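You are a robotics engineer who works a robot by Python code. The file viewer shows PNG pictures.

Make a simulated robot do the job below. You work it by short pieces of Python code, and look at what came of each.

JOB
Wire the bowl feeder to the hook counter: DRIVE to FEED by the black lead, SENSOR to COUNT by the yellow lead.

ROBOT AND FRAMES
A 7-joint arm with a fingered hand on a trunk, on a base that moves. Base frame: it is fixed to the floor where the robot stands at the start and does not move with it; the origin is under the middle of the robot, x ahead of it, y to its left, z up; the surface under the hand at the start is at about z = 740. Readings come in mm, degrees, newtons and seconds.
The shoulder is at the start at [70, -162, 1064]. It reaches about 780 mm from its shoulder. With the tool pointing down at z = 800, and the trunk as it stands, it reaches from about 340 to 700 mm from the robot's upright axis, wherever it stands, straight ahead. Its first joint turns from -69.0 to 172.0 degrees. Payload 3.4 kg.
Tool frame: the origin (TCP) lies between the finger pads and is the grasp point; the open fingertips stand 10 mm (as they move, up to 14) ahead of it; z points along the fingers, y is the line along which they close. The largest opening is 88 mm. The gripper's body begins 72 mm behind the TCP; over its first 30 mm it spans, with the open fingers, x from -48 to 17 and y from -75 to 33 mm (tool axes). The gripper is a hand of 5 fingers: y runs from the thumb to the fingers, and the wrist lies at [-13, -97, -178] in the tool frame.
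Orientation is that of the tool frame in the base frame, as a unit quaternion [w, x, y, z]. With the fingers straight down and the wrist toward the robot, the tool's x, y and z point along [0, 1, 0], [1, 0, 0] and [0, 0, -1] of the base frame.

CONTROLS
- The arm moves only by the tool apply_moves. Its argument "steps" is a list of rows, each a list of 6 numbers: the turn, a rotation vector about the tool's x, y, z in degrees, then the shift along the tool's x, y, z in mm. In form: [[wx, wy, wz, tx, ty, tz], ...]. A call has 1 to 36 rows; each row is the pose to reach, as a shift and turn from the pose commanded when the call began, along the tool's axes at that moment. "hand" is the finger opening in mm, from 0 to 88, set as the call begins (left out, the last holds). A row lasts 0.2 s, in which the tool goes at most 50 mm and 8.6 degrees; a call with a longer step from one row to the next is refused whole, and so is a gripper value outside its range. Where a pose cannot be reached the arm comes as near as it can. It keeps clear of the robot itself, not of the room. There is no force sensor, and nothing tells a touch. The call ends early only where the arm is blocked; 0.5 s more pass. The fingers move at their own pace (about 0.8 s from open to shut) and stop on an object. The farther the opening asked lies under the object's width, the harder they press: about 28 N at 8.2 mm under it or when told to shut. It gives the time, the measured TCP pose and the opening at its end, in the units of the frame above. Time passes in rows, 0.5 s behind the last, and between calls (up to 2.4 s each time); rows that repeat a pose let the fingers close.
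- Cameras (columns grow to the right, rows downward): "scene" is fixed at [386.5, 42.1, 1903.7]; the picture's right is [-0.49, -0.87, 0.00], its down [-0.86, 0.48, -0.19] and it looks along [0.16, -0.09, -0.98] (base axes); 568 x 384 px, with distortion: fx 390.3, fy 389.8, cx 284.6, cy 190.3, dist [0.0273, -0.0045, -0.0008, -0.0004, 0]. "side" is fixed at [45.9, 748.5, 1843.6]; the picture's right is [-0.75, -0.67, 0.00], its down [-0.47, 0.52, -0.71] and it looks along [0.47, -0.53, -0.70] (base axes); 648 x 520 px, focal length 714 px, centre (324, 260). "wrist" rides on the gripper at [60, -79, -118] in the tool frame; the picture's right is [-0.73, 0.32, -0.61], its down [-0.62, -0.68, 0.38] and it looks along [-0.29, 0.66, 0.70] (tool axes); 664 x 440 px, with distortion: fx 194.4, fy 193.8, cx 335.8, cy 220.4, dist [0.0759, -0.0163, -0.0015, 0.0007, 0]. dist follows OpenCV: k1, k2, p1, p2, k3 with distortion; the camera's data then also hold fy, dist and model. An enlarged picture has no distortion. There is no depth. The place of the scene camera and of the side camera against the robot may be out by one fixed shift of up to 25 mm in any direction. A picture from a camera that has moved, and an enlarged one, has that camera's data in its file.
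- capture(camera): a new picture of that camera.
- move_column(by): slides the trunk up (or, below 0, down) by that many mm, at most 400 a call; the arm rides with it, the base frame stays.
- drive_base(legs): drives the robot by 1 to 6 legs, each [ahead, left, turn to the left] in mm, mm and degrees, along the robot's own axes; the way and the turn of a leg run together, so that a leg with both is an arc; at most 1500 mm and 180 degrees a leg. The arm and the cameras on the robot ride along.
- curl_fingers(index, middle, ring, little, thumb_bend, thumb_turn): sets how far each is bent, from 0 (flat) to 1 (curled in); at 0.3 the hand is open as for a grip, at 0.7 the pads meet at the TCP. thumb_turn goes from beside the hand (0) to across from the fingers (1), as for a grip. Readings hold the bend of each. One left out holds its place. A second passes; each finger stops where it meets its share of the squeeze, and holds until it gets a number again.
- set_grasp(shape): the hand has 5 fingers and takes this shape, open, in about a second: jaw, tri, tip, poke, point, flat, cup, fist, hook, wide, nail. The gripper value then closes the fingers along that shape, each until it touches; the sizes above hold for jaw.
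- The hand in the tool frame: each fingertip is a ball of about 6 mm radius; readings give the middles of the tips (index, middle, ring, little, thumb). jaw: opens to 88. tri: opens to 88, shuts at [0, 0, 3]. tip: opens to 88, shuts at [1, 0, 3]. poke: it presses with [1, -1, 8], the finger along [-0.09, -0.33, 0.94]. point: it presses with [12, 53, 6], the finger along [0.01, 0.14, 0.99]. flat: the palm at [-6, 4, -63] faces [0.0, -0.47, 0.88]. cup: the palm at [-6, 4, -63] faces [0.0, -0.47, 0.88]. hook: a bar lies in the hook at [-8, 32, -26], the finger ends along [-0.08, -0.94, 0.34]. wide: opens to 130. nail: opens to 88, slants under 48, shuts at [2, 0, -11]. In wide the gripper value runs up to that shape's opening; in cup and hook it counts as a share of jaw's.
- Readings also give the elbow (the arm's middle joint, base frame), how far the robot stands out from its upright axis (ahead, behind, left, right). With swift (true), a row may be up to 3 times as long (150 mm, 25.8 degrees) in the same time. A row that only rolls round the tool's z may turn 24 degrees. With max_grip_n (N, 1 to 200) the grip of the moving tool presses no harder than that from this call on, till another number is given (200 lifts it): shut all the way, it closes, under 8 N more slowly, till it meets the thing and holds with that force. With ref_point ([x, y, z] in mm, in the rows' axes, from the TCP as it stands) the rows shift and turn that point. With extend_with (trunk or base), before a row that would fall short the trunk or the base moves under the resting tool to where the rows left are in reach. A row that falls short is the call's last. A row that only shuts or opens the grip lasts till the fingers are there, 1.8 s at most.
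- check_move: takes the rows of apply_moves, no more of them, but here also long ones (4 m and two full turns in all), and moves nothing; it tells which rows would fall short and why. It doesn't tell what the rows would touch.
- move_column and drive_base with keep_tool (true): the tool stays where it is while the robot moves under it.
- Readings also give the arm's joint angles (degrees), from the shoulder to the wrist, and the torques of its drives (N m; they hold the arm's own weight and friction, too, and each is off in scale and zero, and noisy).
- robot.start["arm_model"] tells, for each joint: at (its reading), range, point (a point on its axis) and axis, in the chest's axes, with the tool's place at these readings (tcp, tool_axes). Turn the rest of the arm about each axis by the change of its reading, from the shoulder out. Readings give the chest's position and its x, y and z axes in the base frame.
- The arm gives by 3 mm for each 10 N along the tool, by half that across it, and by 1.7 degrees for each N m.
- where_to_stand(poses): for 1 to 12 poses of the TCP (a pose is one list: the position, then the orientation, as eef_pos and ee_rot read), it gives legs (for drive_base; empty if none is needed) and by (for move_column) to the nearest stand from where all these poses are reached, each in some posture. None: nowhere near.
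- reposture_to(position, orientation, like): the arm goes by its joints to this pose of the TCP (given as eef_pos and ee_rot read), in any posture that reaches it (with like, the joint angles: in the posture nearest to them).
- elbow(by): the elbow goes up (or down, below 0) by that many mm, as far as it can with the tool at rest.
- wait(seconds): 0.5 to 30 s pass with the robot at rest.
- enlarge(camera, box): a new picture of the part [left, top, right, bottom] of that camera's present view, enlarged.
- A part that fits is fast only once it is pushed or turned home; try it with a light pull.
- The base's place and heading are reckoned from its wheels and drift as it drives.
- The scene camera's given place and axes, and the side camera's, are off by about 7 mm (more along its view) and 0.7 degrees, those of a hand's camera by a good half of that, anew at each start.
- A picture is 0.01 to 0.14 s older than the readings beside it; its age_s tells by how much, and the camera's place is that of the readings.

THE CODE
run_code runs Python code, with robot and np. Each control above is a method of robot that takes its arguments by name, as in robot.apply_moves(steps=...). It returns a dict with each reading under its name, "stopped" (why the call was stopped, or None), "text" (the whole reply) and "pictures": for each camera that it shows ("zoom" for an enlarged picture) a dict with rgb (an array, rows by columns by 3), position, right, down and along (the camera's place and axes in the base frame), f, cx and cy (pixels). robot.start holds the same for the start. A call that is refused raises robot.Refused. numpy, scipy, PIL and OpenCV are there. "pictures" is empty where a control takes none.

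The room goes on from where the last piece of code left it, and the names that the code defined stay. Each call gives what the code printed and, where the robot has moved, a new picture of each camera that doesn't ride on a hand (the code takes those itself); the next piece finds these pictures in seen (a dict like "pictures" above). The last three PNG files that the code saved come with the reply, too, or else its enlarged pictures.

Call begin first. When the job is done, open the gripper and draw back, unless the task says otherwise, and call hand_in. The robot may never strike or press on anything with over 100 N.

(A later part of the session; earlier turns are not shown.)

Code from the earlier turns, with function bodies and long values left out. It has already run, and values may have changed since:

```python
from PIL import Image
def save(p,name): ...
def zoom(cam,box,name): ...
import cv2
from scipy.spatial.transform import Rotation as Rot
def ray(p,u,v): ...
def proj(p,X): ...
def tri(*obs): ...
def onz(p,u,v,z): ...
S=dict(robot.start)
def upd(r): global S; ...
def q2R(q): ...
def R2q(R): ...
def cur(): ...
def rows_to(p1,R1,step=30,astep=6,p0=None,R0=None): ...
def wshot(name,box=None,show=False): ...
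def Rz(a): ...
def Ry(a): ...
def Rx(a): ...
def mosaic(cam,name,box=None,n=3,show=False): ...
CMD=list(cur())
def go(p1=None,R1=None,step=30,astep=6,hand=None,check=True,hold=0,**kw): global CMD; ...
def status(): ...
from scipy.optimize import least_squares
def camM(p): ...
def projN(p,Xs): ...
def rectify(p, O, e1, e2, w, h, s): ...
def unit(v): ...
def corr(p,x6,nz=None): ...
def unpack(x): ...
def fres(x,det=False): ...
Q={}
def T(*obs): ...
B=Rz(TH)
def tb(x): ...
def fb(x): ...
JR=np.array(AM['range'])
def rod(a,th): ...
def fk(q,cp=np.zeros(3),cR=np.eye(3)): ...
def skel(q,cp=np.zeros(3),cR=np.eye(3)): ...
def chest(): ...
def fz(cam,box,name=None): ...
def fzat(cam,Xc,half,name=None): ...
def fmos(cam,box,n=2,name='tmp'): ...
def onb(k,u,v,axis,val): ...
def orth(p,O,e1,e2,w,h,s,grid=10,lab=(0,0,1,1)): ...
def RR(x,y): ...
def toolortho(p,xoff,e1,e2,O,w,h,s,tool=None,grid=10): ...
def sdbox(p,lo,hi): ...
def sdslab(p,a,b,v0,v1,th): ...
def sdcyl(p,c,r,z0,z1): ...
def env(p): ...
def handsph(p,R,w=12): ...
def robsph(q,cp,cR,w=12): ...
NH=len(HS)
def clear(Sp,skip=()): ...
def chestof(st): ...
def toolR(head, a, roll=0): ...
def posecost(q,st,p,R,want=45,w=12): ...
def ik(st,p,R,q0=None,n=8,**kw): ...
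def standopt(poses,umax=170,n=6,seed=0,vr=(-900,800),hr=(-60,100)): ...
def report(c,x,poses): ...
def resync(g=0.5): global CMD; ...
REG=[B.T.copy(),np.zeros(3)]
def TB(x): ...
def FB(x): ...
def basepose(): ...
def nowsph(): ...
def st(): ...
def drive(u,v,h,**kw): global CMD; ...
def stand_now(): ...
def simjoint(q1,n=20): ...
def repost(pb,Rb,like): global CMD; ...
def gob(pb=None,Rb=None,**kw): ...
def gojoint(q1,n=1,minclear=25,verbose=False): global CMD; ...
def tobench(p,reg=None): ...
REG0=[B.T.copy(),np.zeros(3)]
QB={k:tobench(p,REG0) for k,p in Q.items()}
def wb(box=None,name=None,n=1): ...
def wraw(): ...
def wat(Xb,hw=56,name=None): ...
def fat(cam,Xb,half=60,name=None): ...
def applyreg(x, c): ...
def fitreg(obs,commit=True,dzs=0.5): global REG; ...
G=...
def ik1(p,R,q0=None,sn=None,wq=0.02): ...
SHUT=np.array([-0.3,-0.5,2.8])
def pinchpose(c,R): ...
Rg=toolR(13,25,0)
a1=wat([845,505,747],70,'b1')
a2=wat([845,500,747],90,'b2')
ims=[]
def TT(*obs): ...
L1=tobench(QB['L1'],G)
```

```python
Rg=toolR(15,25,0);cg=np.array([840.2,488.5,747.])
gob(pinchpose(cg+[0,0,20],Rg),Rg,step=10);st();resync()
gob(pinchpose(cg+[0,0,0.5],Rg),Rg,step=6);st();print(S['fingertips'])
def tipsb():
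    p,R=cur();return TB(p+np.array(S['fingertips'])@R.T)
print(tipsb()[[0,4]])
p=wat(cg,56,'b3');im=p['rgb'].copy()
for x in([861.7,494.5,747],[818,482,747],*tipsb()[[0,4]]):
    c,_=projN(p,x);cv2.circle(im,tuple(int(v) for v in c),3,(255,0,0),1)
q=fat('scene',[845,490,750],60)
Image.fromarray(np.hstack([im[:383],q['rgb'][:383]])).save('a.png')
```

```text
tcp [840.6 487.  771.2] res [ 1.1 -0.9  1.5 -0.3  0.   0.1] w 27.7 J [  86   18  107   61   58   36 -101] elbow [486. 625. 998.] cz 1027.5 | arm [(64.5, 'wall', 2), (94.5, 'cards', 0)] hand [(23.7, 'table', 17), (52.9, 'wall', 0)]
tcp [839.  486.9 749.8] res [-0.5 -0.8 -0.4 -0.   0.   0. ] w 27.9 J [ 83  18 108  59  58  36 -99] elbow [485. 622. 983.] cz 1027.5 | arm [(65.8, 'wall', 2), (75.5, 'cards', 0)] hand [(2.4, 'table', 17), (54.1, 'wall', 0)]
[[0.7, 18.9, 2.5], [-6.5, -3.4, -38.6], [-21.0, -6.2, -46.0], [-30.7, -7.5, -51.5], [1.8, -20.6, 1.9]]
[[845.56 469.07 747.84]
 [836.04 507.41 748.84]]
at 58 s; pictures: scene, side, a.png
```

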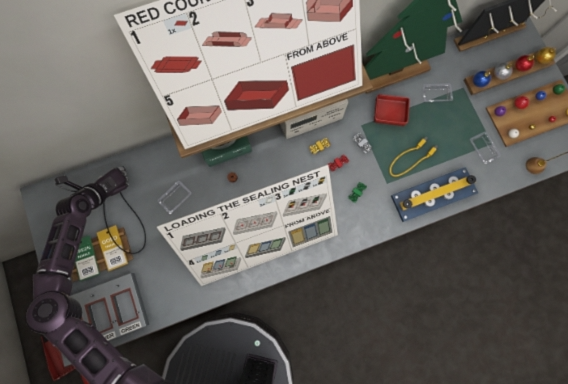

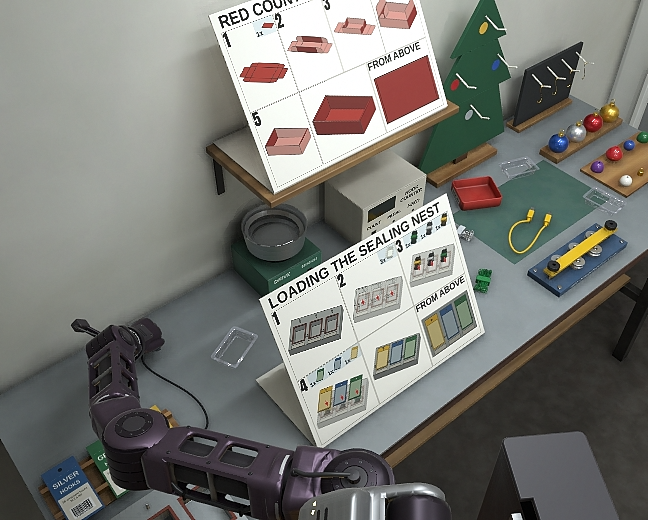

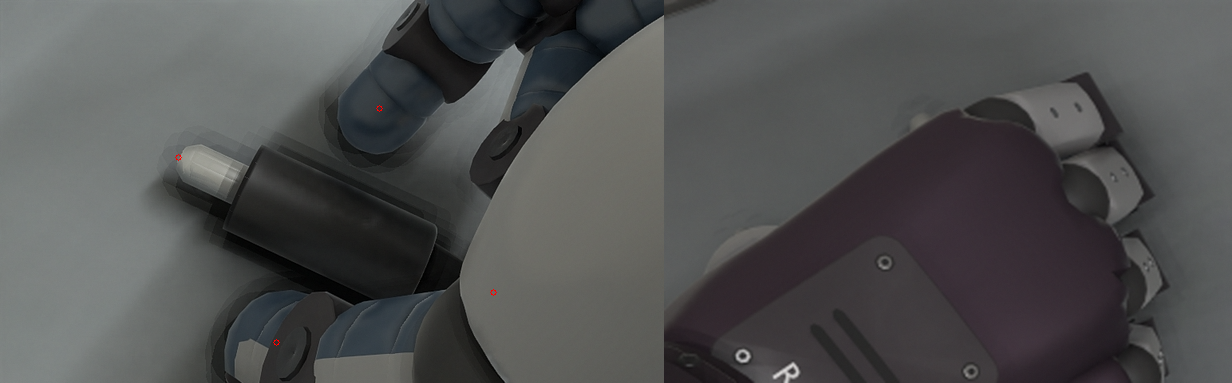

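```python
pc=TB(CMD[0])
gob(pc+[-0.6,0,-1.3],step=6);st();print(tipsb()[[0,4]])
go(hand=0,max_grip_n=15,hold=5,check=False);st();print(S['fingertips'],S['bend'])
p1=wat(cg,56,'b4')
gob(TB(CMD[0])+[0,0,16],step=6);st();print(S['fingertips'])
p2=wat(cg+[0,0,16],56,'b5')
Image.fromarray(np.hstack([p1['rgb'][:438],p2['rgb'][:438]])).save('a.png')
```

```text
tcp [838.8 489.2 749.5] res [0.2 1.4 0.6 0.1 0.  0.2] w 25.6 J [ 83  18 108  59  58  36 -99] elbow [485. 621. 982.] cz 1025.6 | arm [(65.7, 'wall', 2), (74.6, 'cards', 0)] hand [(1.2, 'table', 0), (54.2, 'wall', 0)]
[[845.06 472.02 747.33]
 [836.23 508.37 747.4 ]]
tcp [838.9 488.3 750. ] res [0.2 0.5 1.1 0.1 0.  0.2] w 6.7 J [ 83  18 108  59  58  36 -99] elbow [485. 622. 981.] cz 1025.5 | arm [(65.8, 'wall', 2), (74.0, 'cards', 0)] hand [(0.5, 'table', 0), (56.1, 'wall', 0)]
[[1.4, 7.6, 3.1], [-7.0, -3.2, -44.4], [-21.6, -6.5, -49.8], [-30.3, -6.8, -55.0], [0.9, -9.5, 1.5]] [0.68, 0.96, 0.98, 0.99, 0.66, 1.0]
tcp [838.8 488.2 764.9] res [ 0.1  0.4  0.  -0.1  0.1  0.2] w 5.6 J [  85   17  107   61   58   36 -101] elbow [485. 625. 993.] cz 1026.0 | arm [(65.6, 'wall', 2), (87.3, 'cards', 0)] hand [(16.1, 'table', 17), (55.9, 'wall', 0)]
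[[1.2, 9.1, 4.0], [-7.2, -2.5, -48.8], [-20.8, -5.3, -54.2], [-30.8, -4.7, -59.1], [0.2, -11.0, 3.2]]
at 61 s; pictures: scene, side, a.png
```

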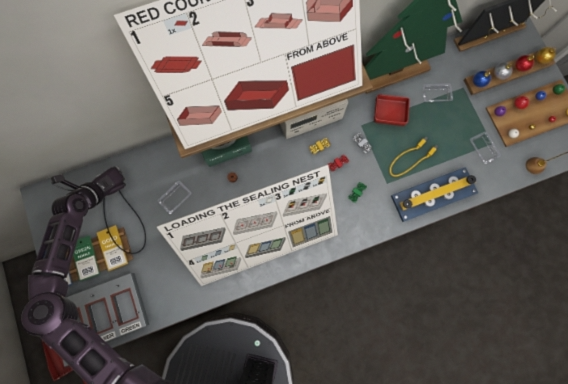

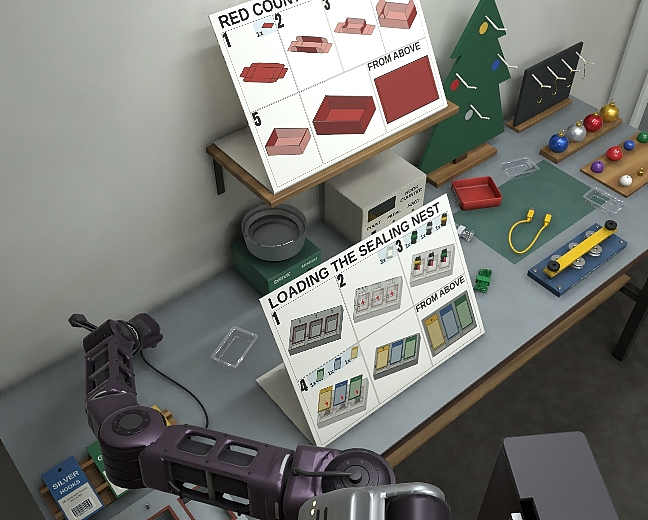

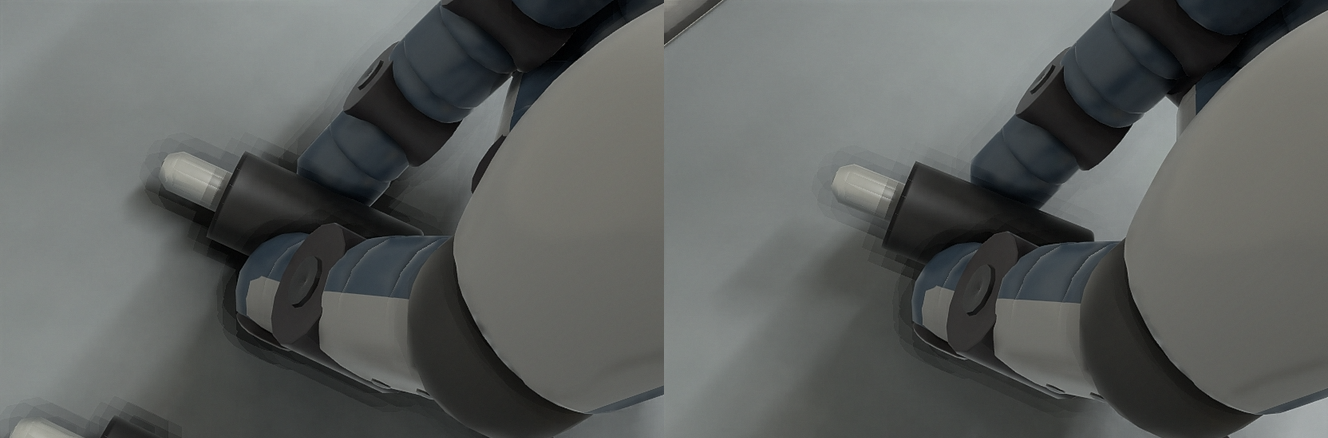

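```python
resync()
gob([820,480,830],toolR(10,25,-5),step=20);st()
gob([750,450,960],toolR(0,25,-25),step=20);st();resync()
def wtool(Xt,hw=40,name=None):
    p,R=cur();return wat(TB(p+R@np.array(Xt,float)),hw,name)
p=wtool([10,0,8],56,'h1');tp,tR=p['toolb']
q=fat('scene',tp+tR@[10,0,8],45,'h1t');s_=fat('side',tp+tR@[10,0,8],45,'h1s')
Image.fromarray(np.hstack([p['rgb'][:383],q['rgb'][:383],s_['rgb'][68:451]])).save('a.png')
```

```text
tcp [820.1 480.6 829.4] res [ 0.2  0.5 -0.6  0.1  0.1  0.1] w 6.8 J [ 90  11 100  70  54  41 -99] elbow [ 467.  652. 1021.] cz 1026.0 | arm [(79.9, 'wall', 2), (136.7, 'cards', 0)] hand [(76.5, 'wall', 0), (80.3, 'table', 17)]
tcp [749.  448.5 959.4] res [-1.2 -1.3 -0.6  0.2 -0.1 -0.1] w 6.6 J [ 91  -1  84  86  39  50 -98] elbow [ 419.  698. 1032.] cz 1026.0 | arm [(132.8, 'wall', 2), (175.4, 'sign', 0)] hand [(128.3, 'sign', 13), (149.2, 'wall', 17)]
at 66 s; pictures: scene, side, a.png
```

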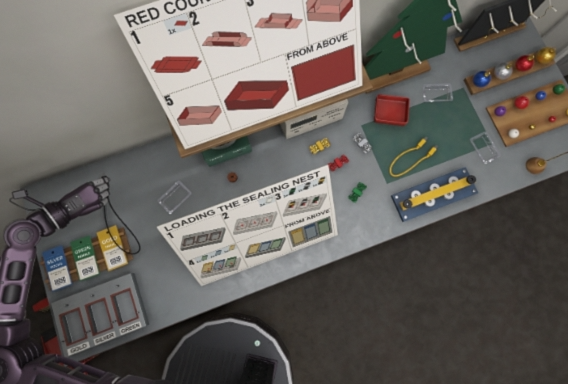

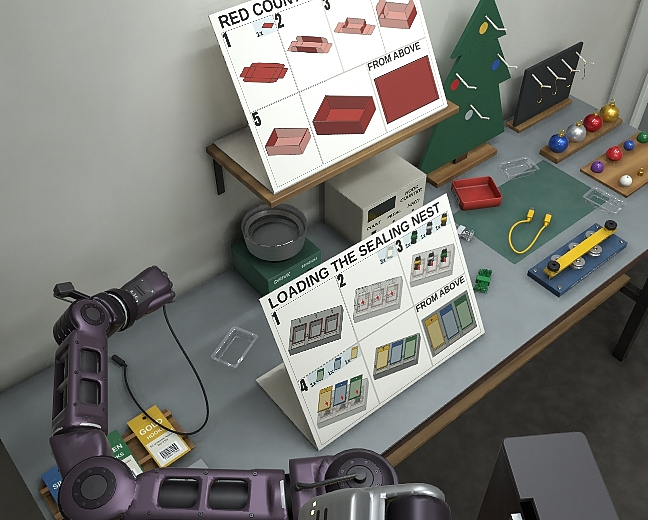

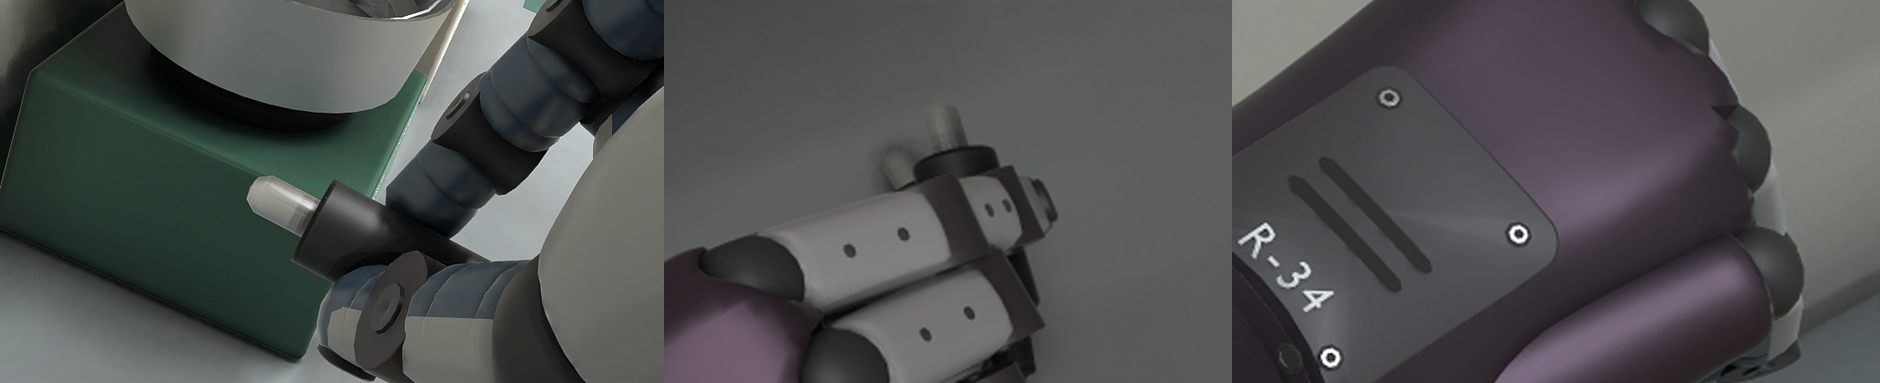

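```python
def planeN(p,a,b):
    o,d1=ray(p,*a);_,d2=ray(p,*b);return unit(np.cross(d1,d2))
def intool(p,Xb): tp,tR=p['toolb'];return tR.T@(np.array(Xb)-tp)
def ony(p,uv,y=-0.5):
    o,d=ray(p,*uv);tp,tR=p['toolb'];o=tR.T@(o-tp);d=tR.T@d;return o+d*(y-o[1])/d[1]
p=QB['h1'];q=QB['h1t']
n1=planeN(p,(262.5,192.5),(358,243.5));n2=planeN(q,(278,110),(285,151));d=unit(np.cross(n1,n2));d*=np.sign(d[0]);print('axis bench',d,'tool',p['toolb'][1].T@d)
Xp,e=TT(('h1',249,186),('h1t',277,104));print(Xp,e,intool(p,Xp))
for k,t,r in(('b3',(179,158),(240,187)),('b4',(161,166),(222,193)),('b5',(168,177),(229,203)),('h1',(249,186),(311,218))):
    a,b=ony(QB[k],t),ony(QB[k],r);print(k,a,b,np.degrees(np.arctan2(a[2]-b[2],a[0]-b[0])),np.linalg.norm(a-b))
```

```text
axis bench [ 0.99 -0.11  0.01] tool [0.89 0.11 0.45]
[775.67 445.98 956.23] [1.49 1.49] [22.48  0.92 14.83]
b3 [19.81 -0.5  14.23] [11.4  -0.5  10.77] 22.339511480441985 9.099780376078705
b4 [20.36 -0.5  16.52] [12.22 -0.5  12.76] 24.817185609058473 8.965225145735458
b5 [19.39 -0.5  16.81] [11.31 -0.5  12.8 ] 26.407773694137205 9.022654038301484
h1 [21.55 -0.5  12.92] [12.69 -0.5   9.93] 18.662670920399318 9.351884459517622
at 66 s; pictures: none, as the robot has not moved
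```

```python
Ri=toolR(2,25,-25)
def walk(pb,Rb=None,seg=35,minc=15,step=15,verbose=True,**kw):
    p0=TB(CMD[0]);R0=REG[0]@CMD[1];Rb=R0 if Rb is None else Rb;pb=np.array(pb,float)
    w=Rot.from_matrix(Rb@R0.T).as_rotvec();n=int(max(1,np.ceil(np.linalg.norm(pb-p0)/seg),np.ceil(np.degrees(np.linalg.norm(w))/15)))
    for i in range(n):
        t=(i+1)/n;p=p0+(pb-p0)*t;R=Rot.from_rotvec(w*t).as_matrix()@R0
        # predict with the least joint motion
        q0=np.array(S['joint angles']);sn=stand_now()
        q=least_squares(lambda q:np.r_[posecost(q,sn,p,R)[:6],(q-q0)*0.02],q0).x
        c=clear(robsph(q,*chestof(sn))[0][NH-5:])[0]
        if c[0]<minc: st();raise RuntimeError('next step too near %s'%(c,))
        gob(p,R,step=step,**kw);resync(.3)
    if verbose: st()
walk([740,370,890],Ri);walk([738,290,840],Ri)
```

```text
tcp [740.4 369.9 892.3] res [ 0.4 -0.1  2.3 -0.1 -0.1  0. ] w 6.9 J [  88    4   94   96   47   29 -104] elbow [ 439.  680. 1013.] cz 1026.0 | arm [(101.4, 'sign', 0), (147.6, 'wall', 2)] hand [(89.8, 'sign', 22), (120.7, 'blister', 17)]
tcp [736.3 290.3 839.4] res [-1.6  0.5 -0.6  0.   0.  -0.1] w 7.0 J [  86   15  104   96   54   15 -110] elbow [ 479.  636. 1001.] cz 1027.0 | arm [(70.9, 'sign', 5), (109.2, 'leg', 0)] hand [(66.5, 'feeder', 0), (69.1, 'blister', 17)]
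at 73 s; pictures: scene, side
```

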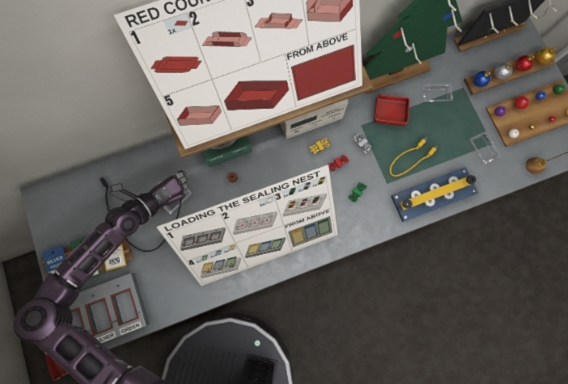

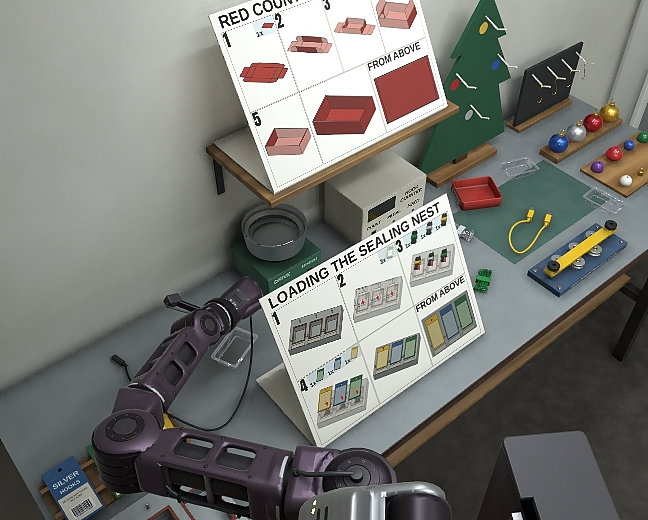

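```python
walk([735,220,805],Ri);walk([733,186,786],Ri)
def look(sock,name='k',half=32,hw=56,side=False):
    p=wtool([18,0,12],hw,name);q=fat('scene',np.array(sock)+[-8,0,0],half,name+'t')
    ims=[]
    for c in(p,q):
        im=c['rgb'].copy();x,_=projN(c,sock);cv2.drawMarker(im,tuple(int(round(v)) for v in x),(255,0,0),cv2.MARKER_CROSS,7,1);ims.append(cv2.copyMakeBorder(im,0,442-im.shape[0],0,0,0))
        print(c['rgb'].shape,'socket px',x)
    Image.fromarray(np.hstack(ims)).save('a.png')
DRIVE=np.array([767,184.2,781.5]);SENSOR=np.array([767,114.4,781.7]);COUNT=np.array([767,-65.2,781.7]);FEED=np.array([767,-185,781.7])
look(DRIVE)
```

```text
tcp [737.  222.6 804. ] res [ 2.3  2.3 -1.   0.  -0.1 -0.1] w 0.0 J [  87   28  113   92   53    3 -114] elbow [ 511.  579. 1001.] cz 1027.0 | arm [(47.4, 'sign', 5), (55.6, 'leg', 0)] hand [(23.3, 'feeder', 0), (35.7, 'bowl', 0)]
tcp [734.3 187.1 785.9] res [ 1.5  0.9 -0.1  0.  -0.2 -0.1] w 0.0 J [  86   34  117   89   51   -2 -114] elbow [524. 545. 998.] cz 1025.9 | arm [(34.5, 'leg', 1), (35.6, 'sign', 7)] hand [(23.0, 'grommet', 17), (27.0, 'feeder', 0)]
(441, 664, 3) socket px [259.51 188.69]
(383, 568, 3) socket px [271.26 159.3 ]
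at 79 s; pictures: scene, side, a.png
```

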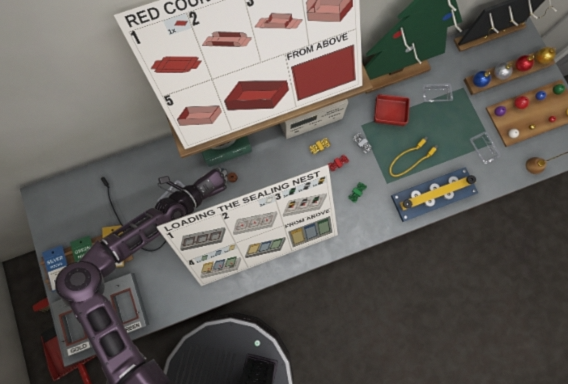

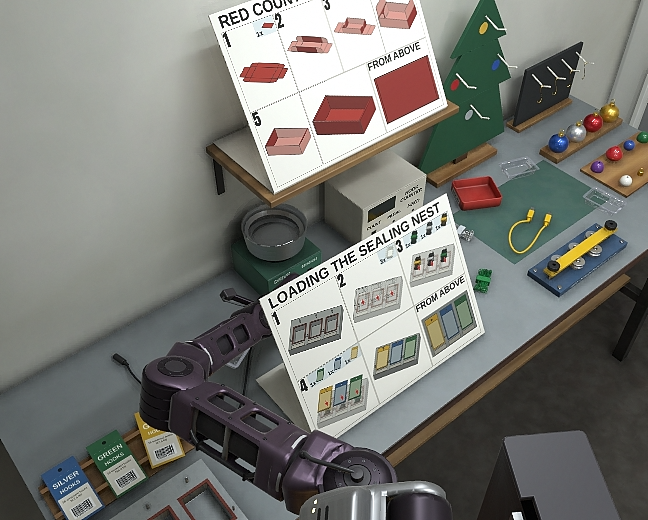

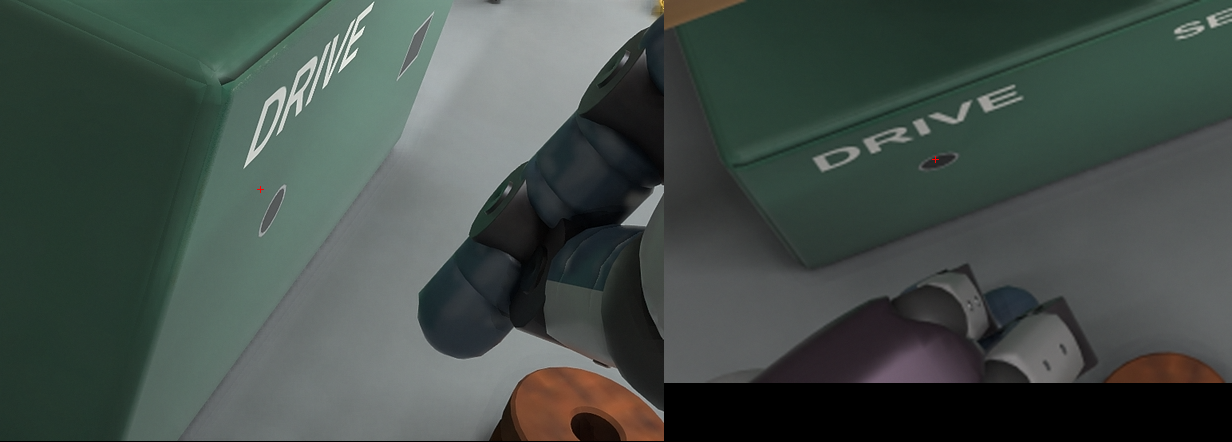

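```python
walk([738,230,830],Ri,verbose=False);walk([738,300,880],Ri)
p=wb(None,'L2',2);save(p,'a.png')
walk([740,400,930],Ri,verbose=False);walk([700,560,1050],toolR(10,25,-10))
def topview(u0,u1,v0,v1,z=745,s=2,cams=('scene','side'),name='b.png',grid=50):
    ims=[]
    for cam in cams:
        cs=np.array([proj(Q[cam+'0'],fb([u,v,z])) for u in(u0,u1) for v in(v0,v1)]);Wd,H={'scene':(568,384),'side':(648,520)}[cam]
        box=[max(0,cs[:,0].min()-4),max(0,cs[:,1].min()-4),min(Wd,cs[:,0].max()+4),min(H,cs[:,1].max()+4)]
        p=fmos(cam,box,2,'top'+cam);QB['top'+cam]=tobench(p,REG0)
        ims.append(orth(p,[u1,v1,z],[0,-1,0],[-1,0,0],v1-v0,u1-u0,s,grid))
    Image.fromarray(np.hstack(ims) if (v1-v0)*s*len(cams)<1700 else np.vstack(ims)).save(name)
topview(540,900,150,600,s=1.8)
```

```text
tcp [738.6 299.5 880.9] res [ 0.6 -0.6  0.9  0.2  0.3  0.1] w 0.0 J [  93   14  101   98   47   17 -110] elbow [ 474.  643. 1035.] cz 1025.9 | arm [(60.8, 'sign', 1), (124.2, 'leg', 0)] hand [(76.6, 'sign', 24), (90.7, 'bowl', 0)]
tcp [ 698.5  559.7 1049.5] res [-1.6 -0.1 -0.5  0.1  0.1  0. ] w 0.0 J [  97  -12   66   88   56   70 -117] elbow [ 362.  729. 1075.] cz 1026.9 | arm [(203.7, 'wall', 2), (222.2, 'nest', 14)] hand [(199.0, 'wall', 0), (204.2, 'sign', 11)]
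at 94 s; pictures: scene, side, a.png, b.png
```

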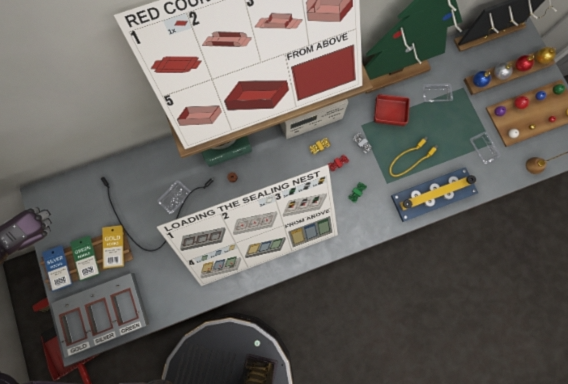

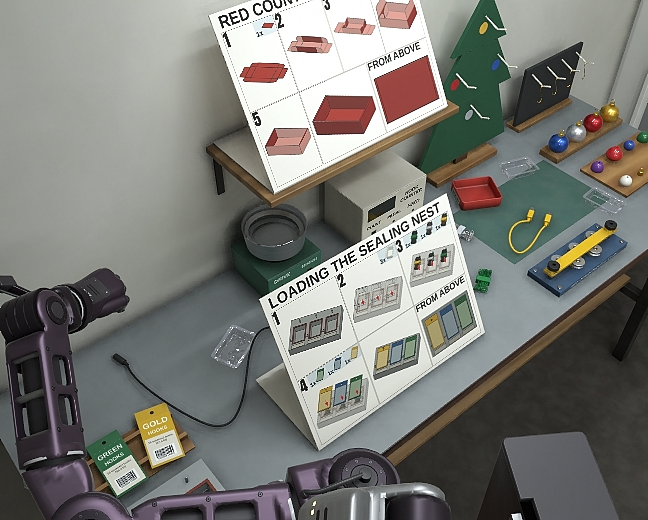

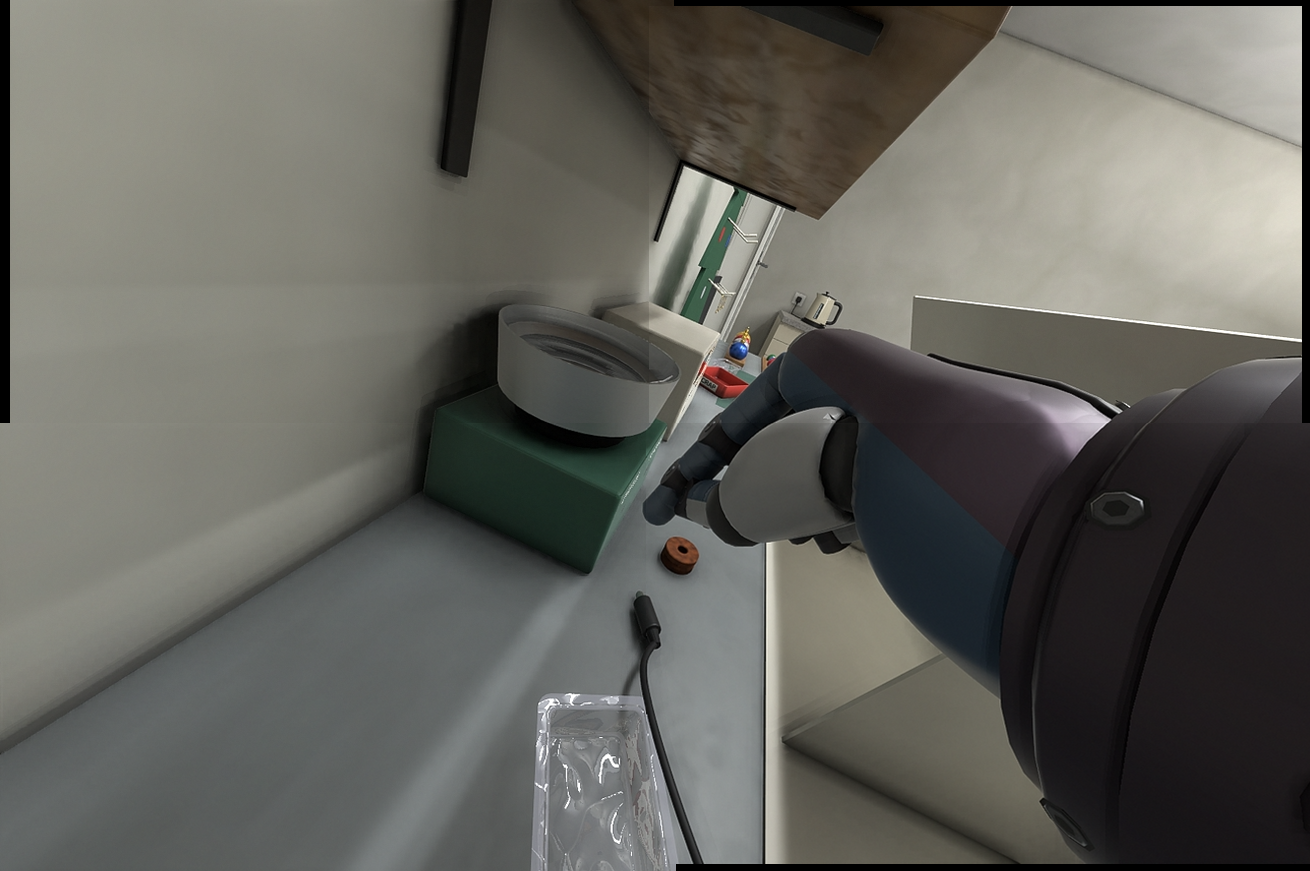

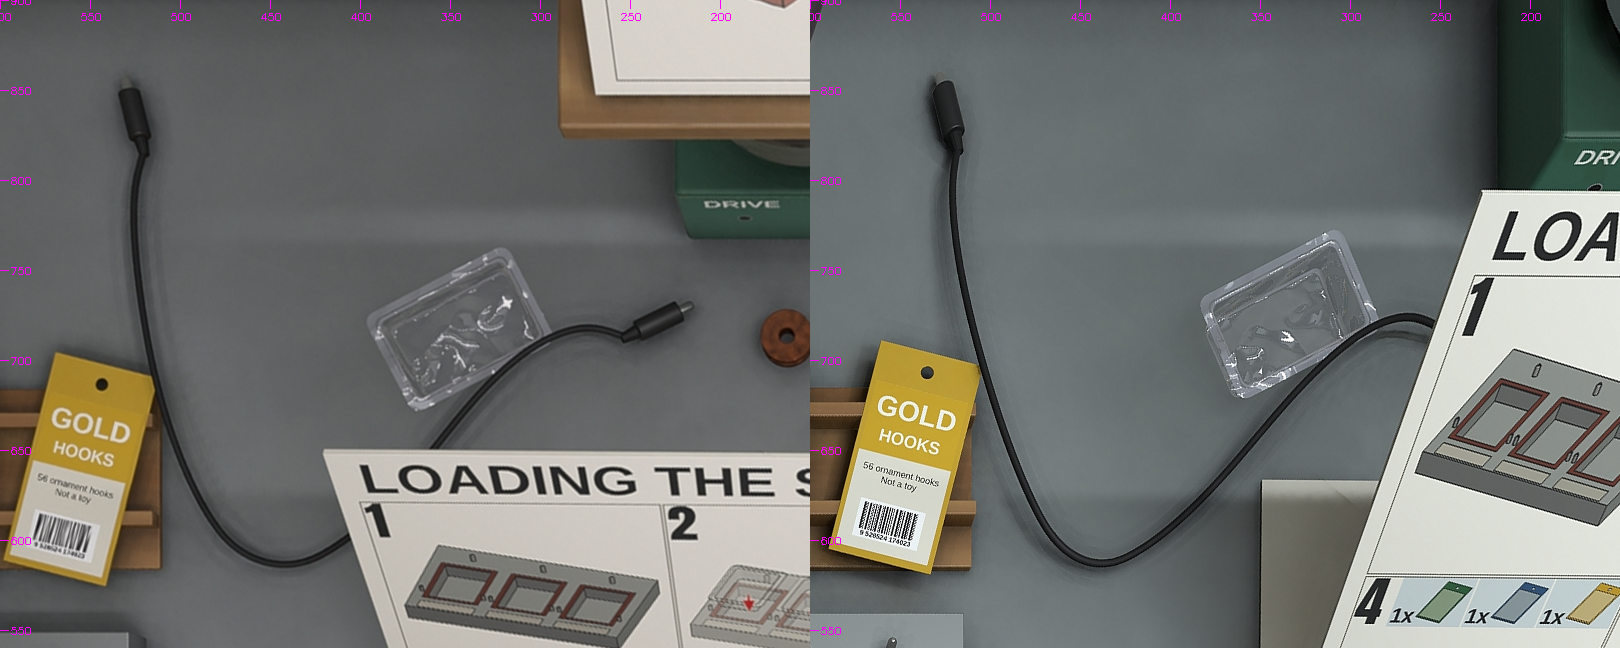

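```python
obs=[(QB['k'],DRIVE,(272,210)),(QB['k'],SENSOR,(415,46)),(QB['k'],DRIVE,(272,210)),(QB['b1'],[866.5,492.3,747],(309,144)),(QB['b1'],[856.5,531.7,747],(208,324)),(QB['b2'],[866.5,492.3,747],(291,172)),(QB['b2'],[856.5,531.7,747],(214,339)),
(L1,[630,350,745],(752,670)),(L1,[442,350,742],(1015,784)),(L1,[767,-221,867],(737,241)),(QB['L2'],[588,-69,1006],(915,296)),(QB['L2'],[714.5,163,753],(681,549))]
G=fitreg(obs,dzs=1.0)
for k in('k','L2','b1','b2'):QB[k]=tobench(QB[k],G)
q=fat('scene',[725,235,747],40,'pt');im=orth(q,[750,270,747],[0,-1,0],[-1,0,0],70,50,10)
im2=orth(QB['L2'],[750,270,747],[0,-1,0],[-1,0,0],70,50,10)
Image.fromarray(np.hstack([im,im2])).save('a.png')
for a in(15,25,35):
  for h in(-66,):
    print(a,h,ik1(np.array([725,235,750.]),toolR(h,a,0),q0=np.array([105,45,125,80,30,30,-100.]))[1])
```

```text
reg [ 4.33  3.52  1.03 -0.39] res mm [-0.4 -0.5 -0.2 -1.  -0.4 -0.5  0.1  0.5  0.7  0.3 -0.3 -0.7  0.1 -1.2  5.6  2.5  1.1 -0.2  2.9 -0.9 -1.5  1.4 -3.4  1.4  1. ]
15 -66 q [ 87  57 131  33  20  81 -38] err 7.7 elbow [ 538.  431. 1002.] wrist [769. 335. 921.] arm [(20.0, 'bowl', 2), (20.6, 'sign', 13)] hand [(-0.1, 'table', 0), (20.0, 'blister', 16)]
25 -66 q [ 81  54 128  32  22  81 -31] err 2.5 elbow [537. 443. 986.] wrist [772. 355. 907.] arm [(34.6, 'bowl', 2), (35.2, 'sign', 15)] hand [(0.1, 'table', 0), (13.8, 'blister', 16)]
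35 -66 q [ 83  51 134  37   9  75 -20] err 0.5 elbow [538. 462. 987.] wrist [766. 377. 889.] arm [(46.5, 'blister', 0), (49.4, 'sign', 15)] hand [(0.1, 'table', 0), (8.0, 'blister', 16)]
at 94 s; pictures: a.png
```

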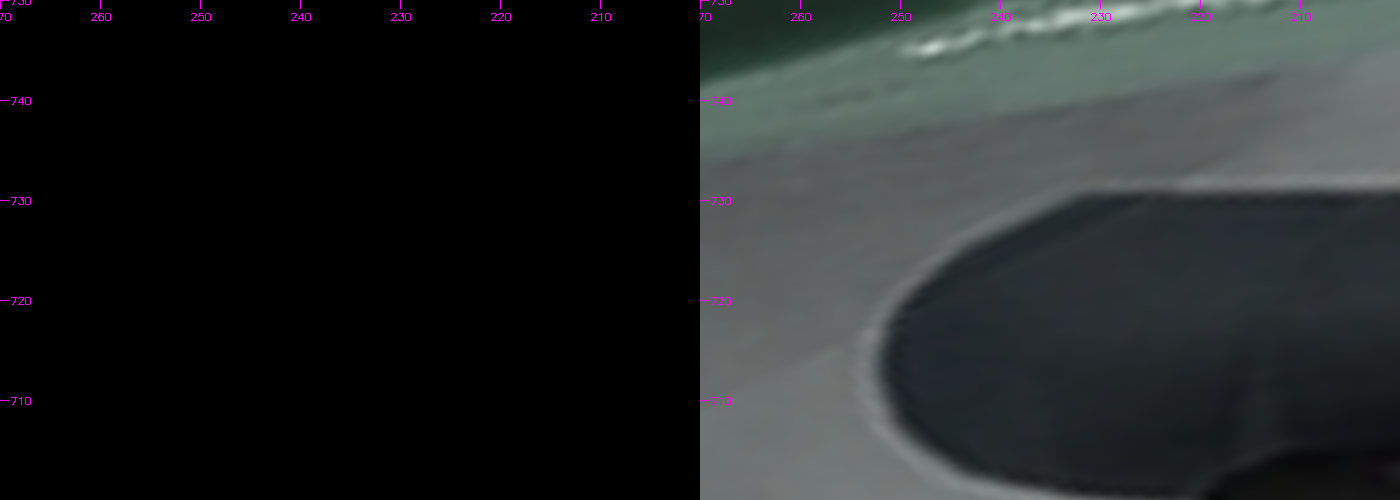

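```python
def orthb(p,O,e1,e2,w,h,s,grid=10):
    Bp=[B,np.zeros(3)];return orth(tobench({k:v for k,v in p.items() if k!='tool'},Bp),O,e1,e2,w,h,s,grid)
def top(p,u,v,z=747,w=70,h=50,s=9,grid=10): return orthb(p,[u+h/2,v+w/2,z],[0,-1,0],[-1,0,0],w,h,s,grid)
Image.fromarray(np.hstack([top(QB['pt'],725,235),top(QB['L2'],725,235)])).save('a.png')
poses=[(np.array([752,184,782.]),toolR(0,25,-25)),(np.array([725,184,785.]),toolR(0,25,-25)),(np.array([725,235,750.]),toolR(-66,25,0))]
qs=[np.array([86,34,117,89,51,-2,-114.]),np.array([86,34,117,89,51,-2,-114.]),np.array([100,54,128,60,22,60,-31.])]
for u0 in(110,150):
  for h in(45,57):
    x0=np.r_[500,1080,np.concatenate(qs)]
    f=lambda x:np.concatenate([posecost(x[2+7*k:9+7*k],[u0,x[0],h,x[1]],*P_) for k,P_ in enumerate(poses)])
    s=least_squares(f,x0,x_scale=np.r_[5,5,np.ones(21)],bounds=(np.r_[300,900,np.tile(JR[:,0],3)],np.r_[600,1400,np.tile(JR[:,1],3)]),max_nfev=40)
    report(s.cost,np.r_[u0,s.x[0],h,s.x[1:]],poses)
```

```text
cost 31.5 stand [ 110.  536.   45. 1012.]
   q [ 88.  24. 115.  93.   7.  -4. -70.] err 0.0 elbow [569. 557. 990.] wrist [665. 338. 882.] [(55.1, 'leg', 1), (58.6, 'blister', 0), (62.1, 'sign', 8)] [(7.2, 'feeder', 17), (12.5, 'bowl', 2)]
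   q [ 88.  22. 115. 100.   1. -10. -64.] err 0.6 elbow [566. 567. 991.] wrist [639. 338. 886.] [(32.6, 'leg', 0), (45.0, 'sign', 7), (62.6, 'blister', 0)] [(20.4, 'grommet', 17), (30.1, 'table', 17)]
   q [ 96.  38. 126.  56.  13.  67. -33.] err 0.3 elbow [ 582.  486. 1020.] wrist [778. 354. 906.] [(31.5, 'bowl', 2), (59.0, 'blister', 0), (68.5, 'feeder', 0)] [(-0.1, 'table', 0), (14.0, 'blister', 16)]
cost 31.1 stand [110. 498.  57. 991.]
   q [ 93.  35. 113.  98.  10.  -7. -78.] err 0.0 elbow [578. 560. 993.] wrist [665. 338. 882.] [(55.0, 'leg', 1), (58.6, 'blister', 0), (63.8, 'sign', 8)] [(7.3, 'feeder', 17), (12.6, 'bowl', 2)]
   q [ 93.  33. 113. 105.   5. -12. -72.] err 0.6 elbow [576. 568. 995.] wrist [639. 338. 886.] [(32.6, 'leg', 0), (45.9, 'sign', 7), (62.6, 'blister', 0)] [(20.3, 'grommet', 17), (30.1, 'table', 17)]
   q [ 96.  45. 115.  63.  24.  67. -42.] err 0.3 elbow [ 589.  510. 1001.] wrist [778. 354. 906.] [(31.5, 'bowl', 2), (59.0, 'blister', 0), (68.5, 'feeder', 0)] [(-0.2, 'table', 17), (14.0, 'blister', 16)]
cost 31.1 stand [ 150.  550.   45. 1000.]
   q [ 92.  25. 116. 103.  12. -14. -79.] err 0.0 elbow [ 611.  566. 1000.] wrist [665. 338. 882.] [(55.1, 'leg', 1), (58.6, 'blister', 0), (68.3, 'feeder', 0)] [(7.3, 'feeder', 17), (12.6, 'bowl', 2)]
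   q [ 91.  23. 115. 110.   4. -19. -71.] err 0.6 elbow [609. 575. 996.] wrist [639. 338. 886.] [(32.6, 'leg', 0), (51.0, 'sign', 5), (62.6, 'blister', 0)] [(20.4, 'grommet', 17), (30.1, 'table', 17)]
   q [ 94.  31. 114.  73.  30.  60. -48.] err 0.3 elbow [ 618.  537. 1005.] wrist [778. 354. 906.] [(31.5, 'bowl', 2), (59.0, 'blister', 0), (68.5, 'feeder', 0)] [(-0.1, 'table', 0), (13.9, 'blister', 16)]
cost 31.0 stand [150. 503.  57. 996.]
   q [ 93.  34. 114. 107.   9. -15. -76.] err 0.0 elbow [617. 569. 998.] wrist [665. 338. 882.] [(55.1, 'leg', 1), (58.6, 'blister', 0), (68.2, 'feeder', 0)] [(7.3, 'feeder', 17), (12.5, 'bowl', 2)]
   q [ 94.  34. 114. 113.   8. -21. -75.] err 0.6 elbow [ 616.  573. 1001.] wrist [639. 338. 886.] [(32.6, 'leg', 0), (51.0, 'sign', 5), (62.6, 'blister', 0)] [(20.3, 'grommet', 17), (30.1, 'table', 17)]
   q [ 95.  39. 112.  78.  32.  59. -50.] err 0.3 elbow [ 624.  543. 1004.] wrist [778. 354. 906.] [(31.5, 'bowl', 2), (59.0, 'blister', 0), (68.5, 'feeder', 0)] [(-0.1, 'table', 0), (14.0, 'blister', 16)]
at 94 s; pictures: a.png
```

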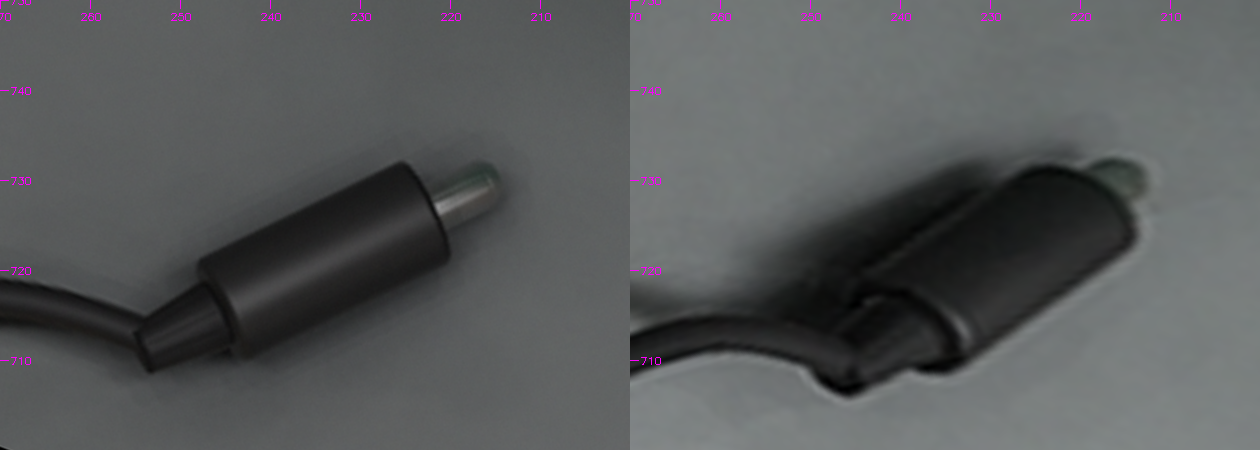

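```python
go(hand=27,hold=3,check=False)
drive(130,520,50);st()
walk([760,450,960],toolR(-10,25,-10))
walk([735,330,870],toolR(-35,25,-10))
p=wb([220,130,440,330],'L3',2);im=p['rgb'].copy()
LM={'DRIVE':DRIVE,'SENSOR':SENSOR,'ptip':[730.5,214.3,745.5],'ptail':[711,254.5,752],'grom':[714.5,163,753],'fcorner':[767,219,741],'foot':[630,350,745]}
for k,x in LM.items():
    c,_=projN(p,x);cv2.circle(im,tuple(int(v) for v in c),3,(255,0,0),1);print(k,np.round(c))
Image.fromarray(im).save('a.png')
```

```text
drive None [132.35 519.3   49.71]
tcp [ 780.5  518.4 1052.5] res  w 28.6 J [  97  -12   66   89   57   69 -118] elbow [ 465.  727. 1077.] cz 1027.8 | arm [(110.3, 'wall', 2), (208.6, 'nest', 17)] hand [(119.0, 'wall', 0), (211.9, 'sign', 11)]
tcp [758.8 450.5 959.8] res [-1.1  0.7 -0.2 -0.2 -0.1  0.3] w 28.6 J [  74   -4   57   99   73   79 -117] elbow [498. 698. 961.] cz 1029.3 | arm [(104.3, 'wall', 2), (109.2, 'nest', 14)] hand [(135.3, 'sign', 13), (135.9, 'wall', 17)]
tcp [735.2 329.3 870.4] res [ 0.1 -0.7  0.4 -0.1  0.   0.2] w 28.6 J [ 77   7  81  94  60  68 -93] elbow [540. 654. 965.] cz 1027.8 | arm [(85.1, 'wall', 2), (109.6, 'nest', 14)] hand [(101.4, 'blister', 17), (102.1, 'sign', 13)]
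DRIVE [304. 355.]
SENSOR [291. 243.]
ptip [404. 481.]
ptail [480. 554.]
grom [425. 375.]
fcorner [303. 503.]
foot [781. 791.]
at 106 s; pictures: scene, side, a.png
```

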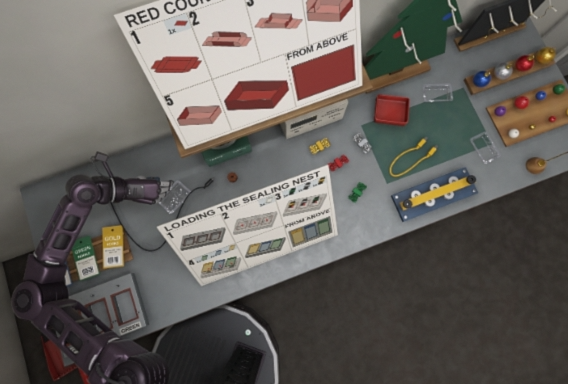

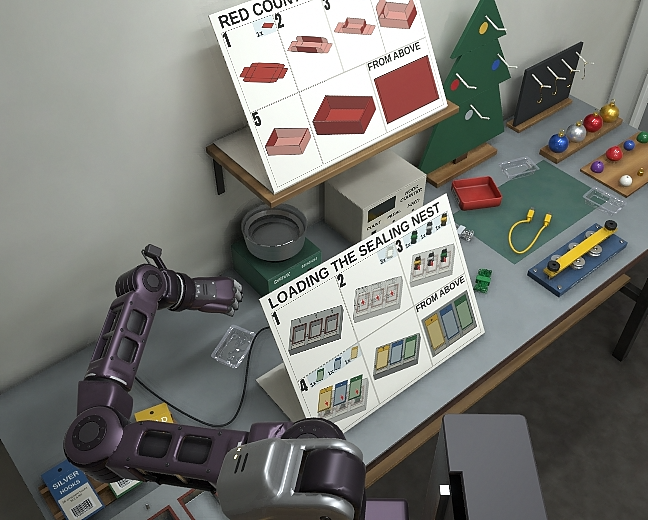

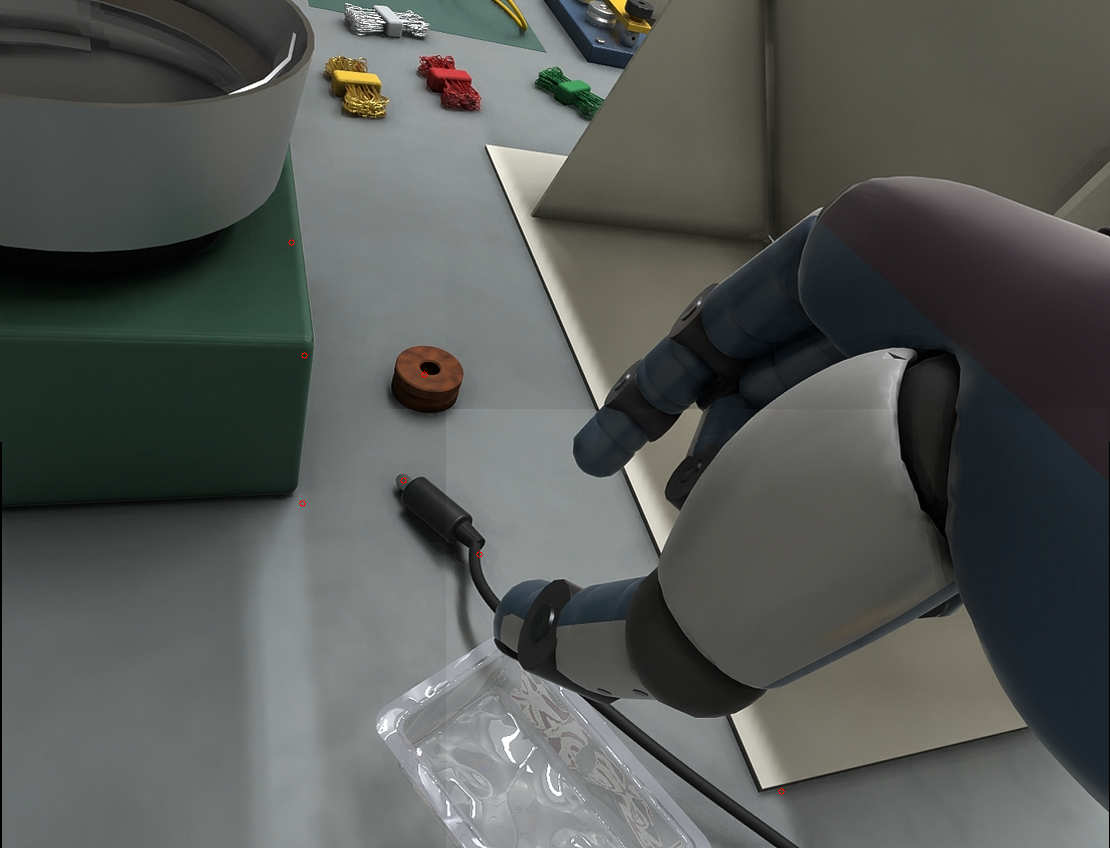

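```python
def elbow(by):
    global CMD
    r=upd(robot.elbow(by=by));resync(.5);st()
elbow(70)
Rg=toolR(-64,25,0)
walk([722,290,830],toolR(-50,25,0))
a1=wat([721,234,749],56,'b1')
walk([715,240,800],Rg)
a2=wat([721,234,749],56,'b2')
ims=[]
for p in(a1,a2):
    im=p['rgb'].copy()
    for x in(LM['ptip'],LM['ptail']):
        c,_=projN(p,x);cv2.circle(im,tuple(int(v) for v in c),3,(255,0,0),1)
    ims.append(im[:438,:660])
Image.fromarray(np.hstack(ims)).save('a.png')
```

```text
tcp [734.9 328.9 870.6] res [ 0.1 -0.7  0.4 -0.1  0.   0.2] w 28.6 J [ 91   6  96  94  41  55 -80] elbow [ 544.  661. 1036.] cz 1031.9 | arm [(85.1, 'wall', 2), (115.2, 'sign', 0)] hand [(101.2, 'blister', 17), (102.1, 'sign', 13)]
tcp [721.8 291.2 830.7] res [-0.1  1.2  0.7  0.  -0.1  0. ] w 28.6 J [ 91  16 100  90  48  58 -72] elbow [ 572.  618. 1033.] cz 1031.8 | arm [(96.4, 'wall', 2), (107.0, 'sign', 0)] hand [(63.6, 'blister', 17), (80.2, 'feeder', 0)]
tcp [715.3 240.3 799.1] res [ 0.3  0.3 -0.9 -0.2 -0.1 -0.2] w 28.6 J [ 85  28 102  78  48  67 -60] elbow [ 595.  558. 1005.] cz 1031.8 | arm [(67.8, 'bowl', 2), (92.0, 'bracket', 2)] hand [(39.1, 'feeder', 17), (50.3, 'table', 0)]
at 110 s; pictures: scene, side, a.png
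```

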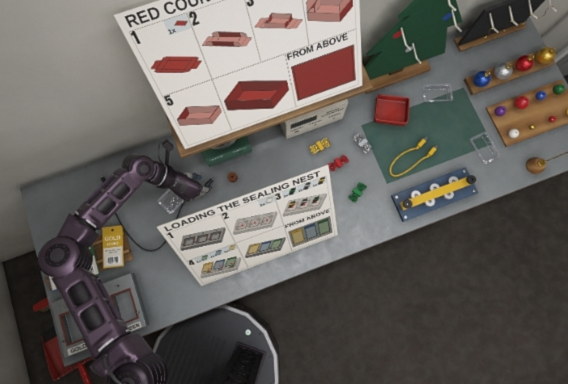

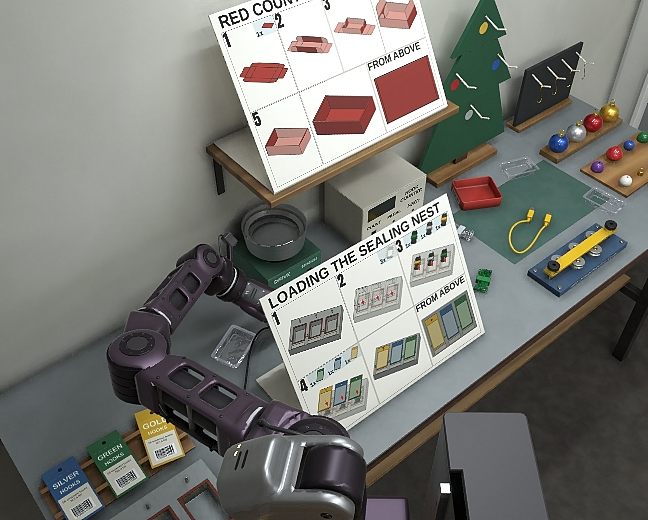

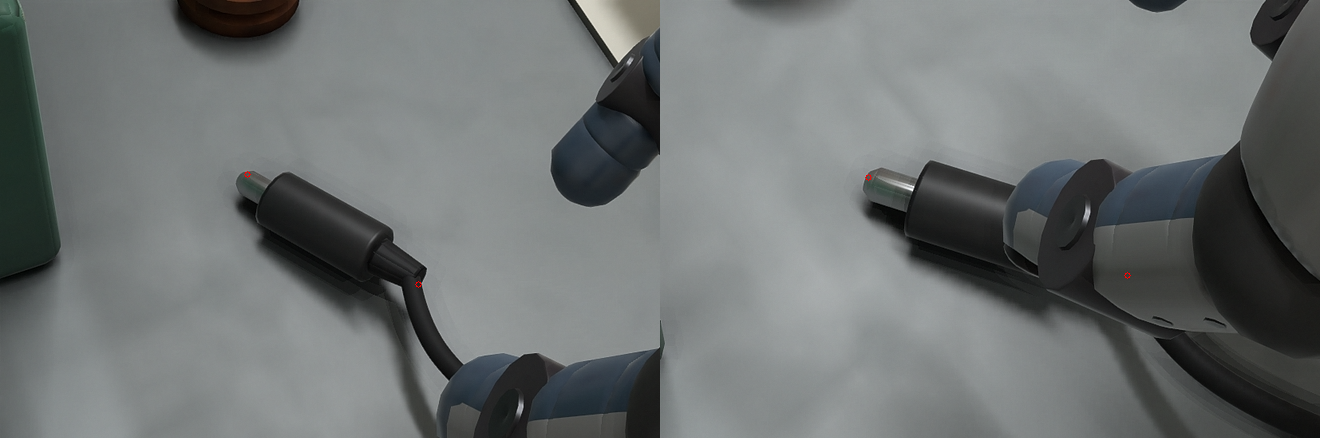

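```python
print(TT(('b1',241,179),('b2',205,182),('L3',399,477)))
ptip=projN(QB['pt'],[730.5,214.3,747])[0];ptail=projN(QB['pt'],[711,254.3,747])[0]
print(TT(('b1',241,179),('b2',205,182),('pt',*ptip)),TT(('b1',417,275),('pt',*ptail)),TT(('L3',478,545),('pt',*ptail)),TT(('b1',417,275),('L3',478,545)))
n=[planeN(QB['b1'],(241,179),(417,275)),planeN(QB['b2'],(205,182),(335,217)),planeN(QB['pt'],ptip,ptail),planeN(QB['L3'],(399,477),(478,545))]
d=np.linalg.svd(np.array(n))[2][-1];d*=np.sign(d[0]);print(d,np.degrees(np.arctan2(d[1],d[0])),np.degrees(np.arcsin(d[2])),np.array(n)@d)
```

```text
(array([732.94, 216.23, 749.45]), array([0.91, 0.51, 0.5 ]))
(array([731.4 , 214.43, 744.64]), array([0.46, 0.34, 0.22])) (array([710.09, 253.16, 752.2 ]), array([0.71, 0.71])) (array([710.36, 252.69, 753.54]), array([1.38, 1.38])) (array([713.32, 255.54, 759.12]), array([0.17, 0.17]))
[ 0.48 -0.86 -0.17] -60.667675903844 -9.737160689982646 [ 0.   -0.02  0.01  0.02]
at 110 s; pictures: none, as the robot has not moved
```

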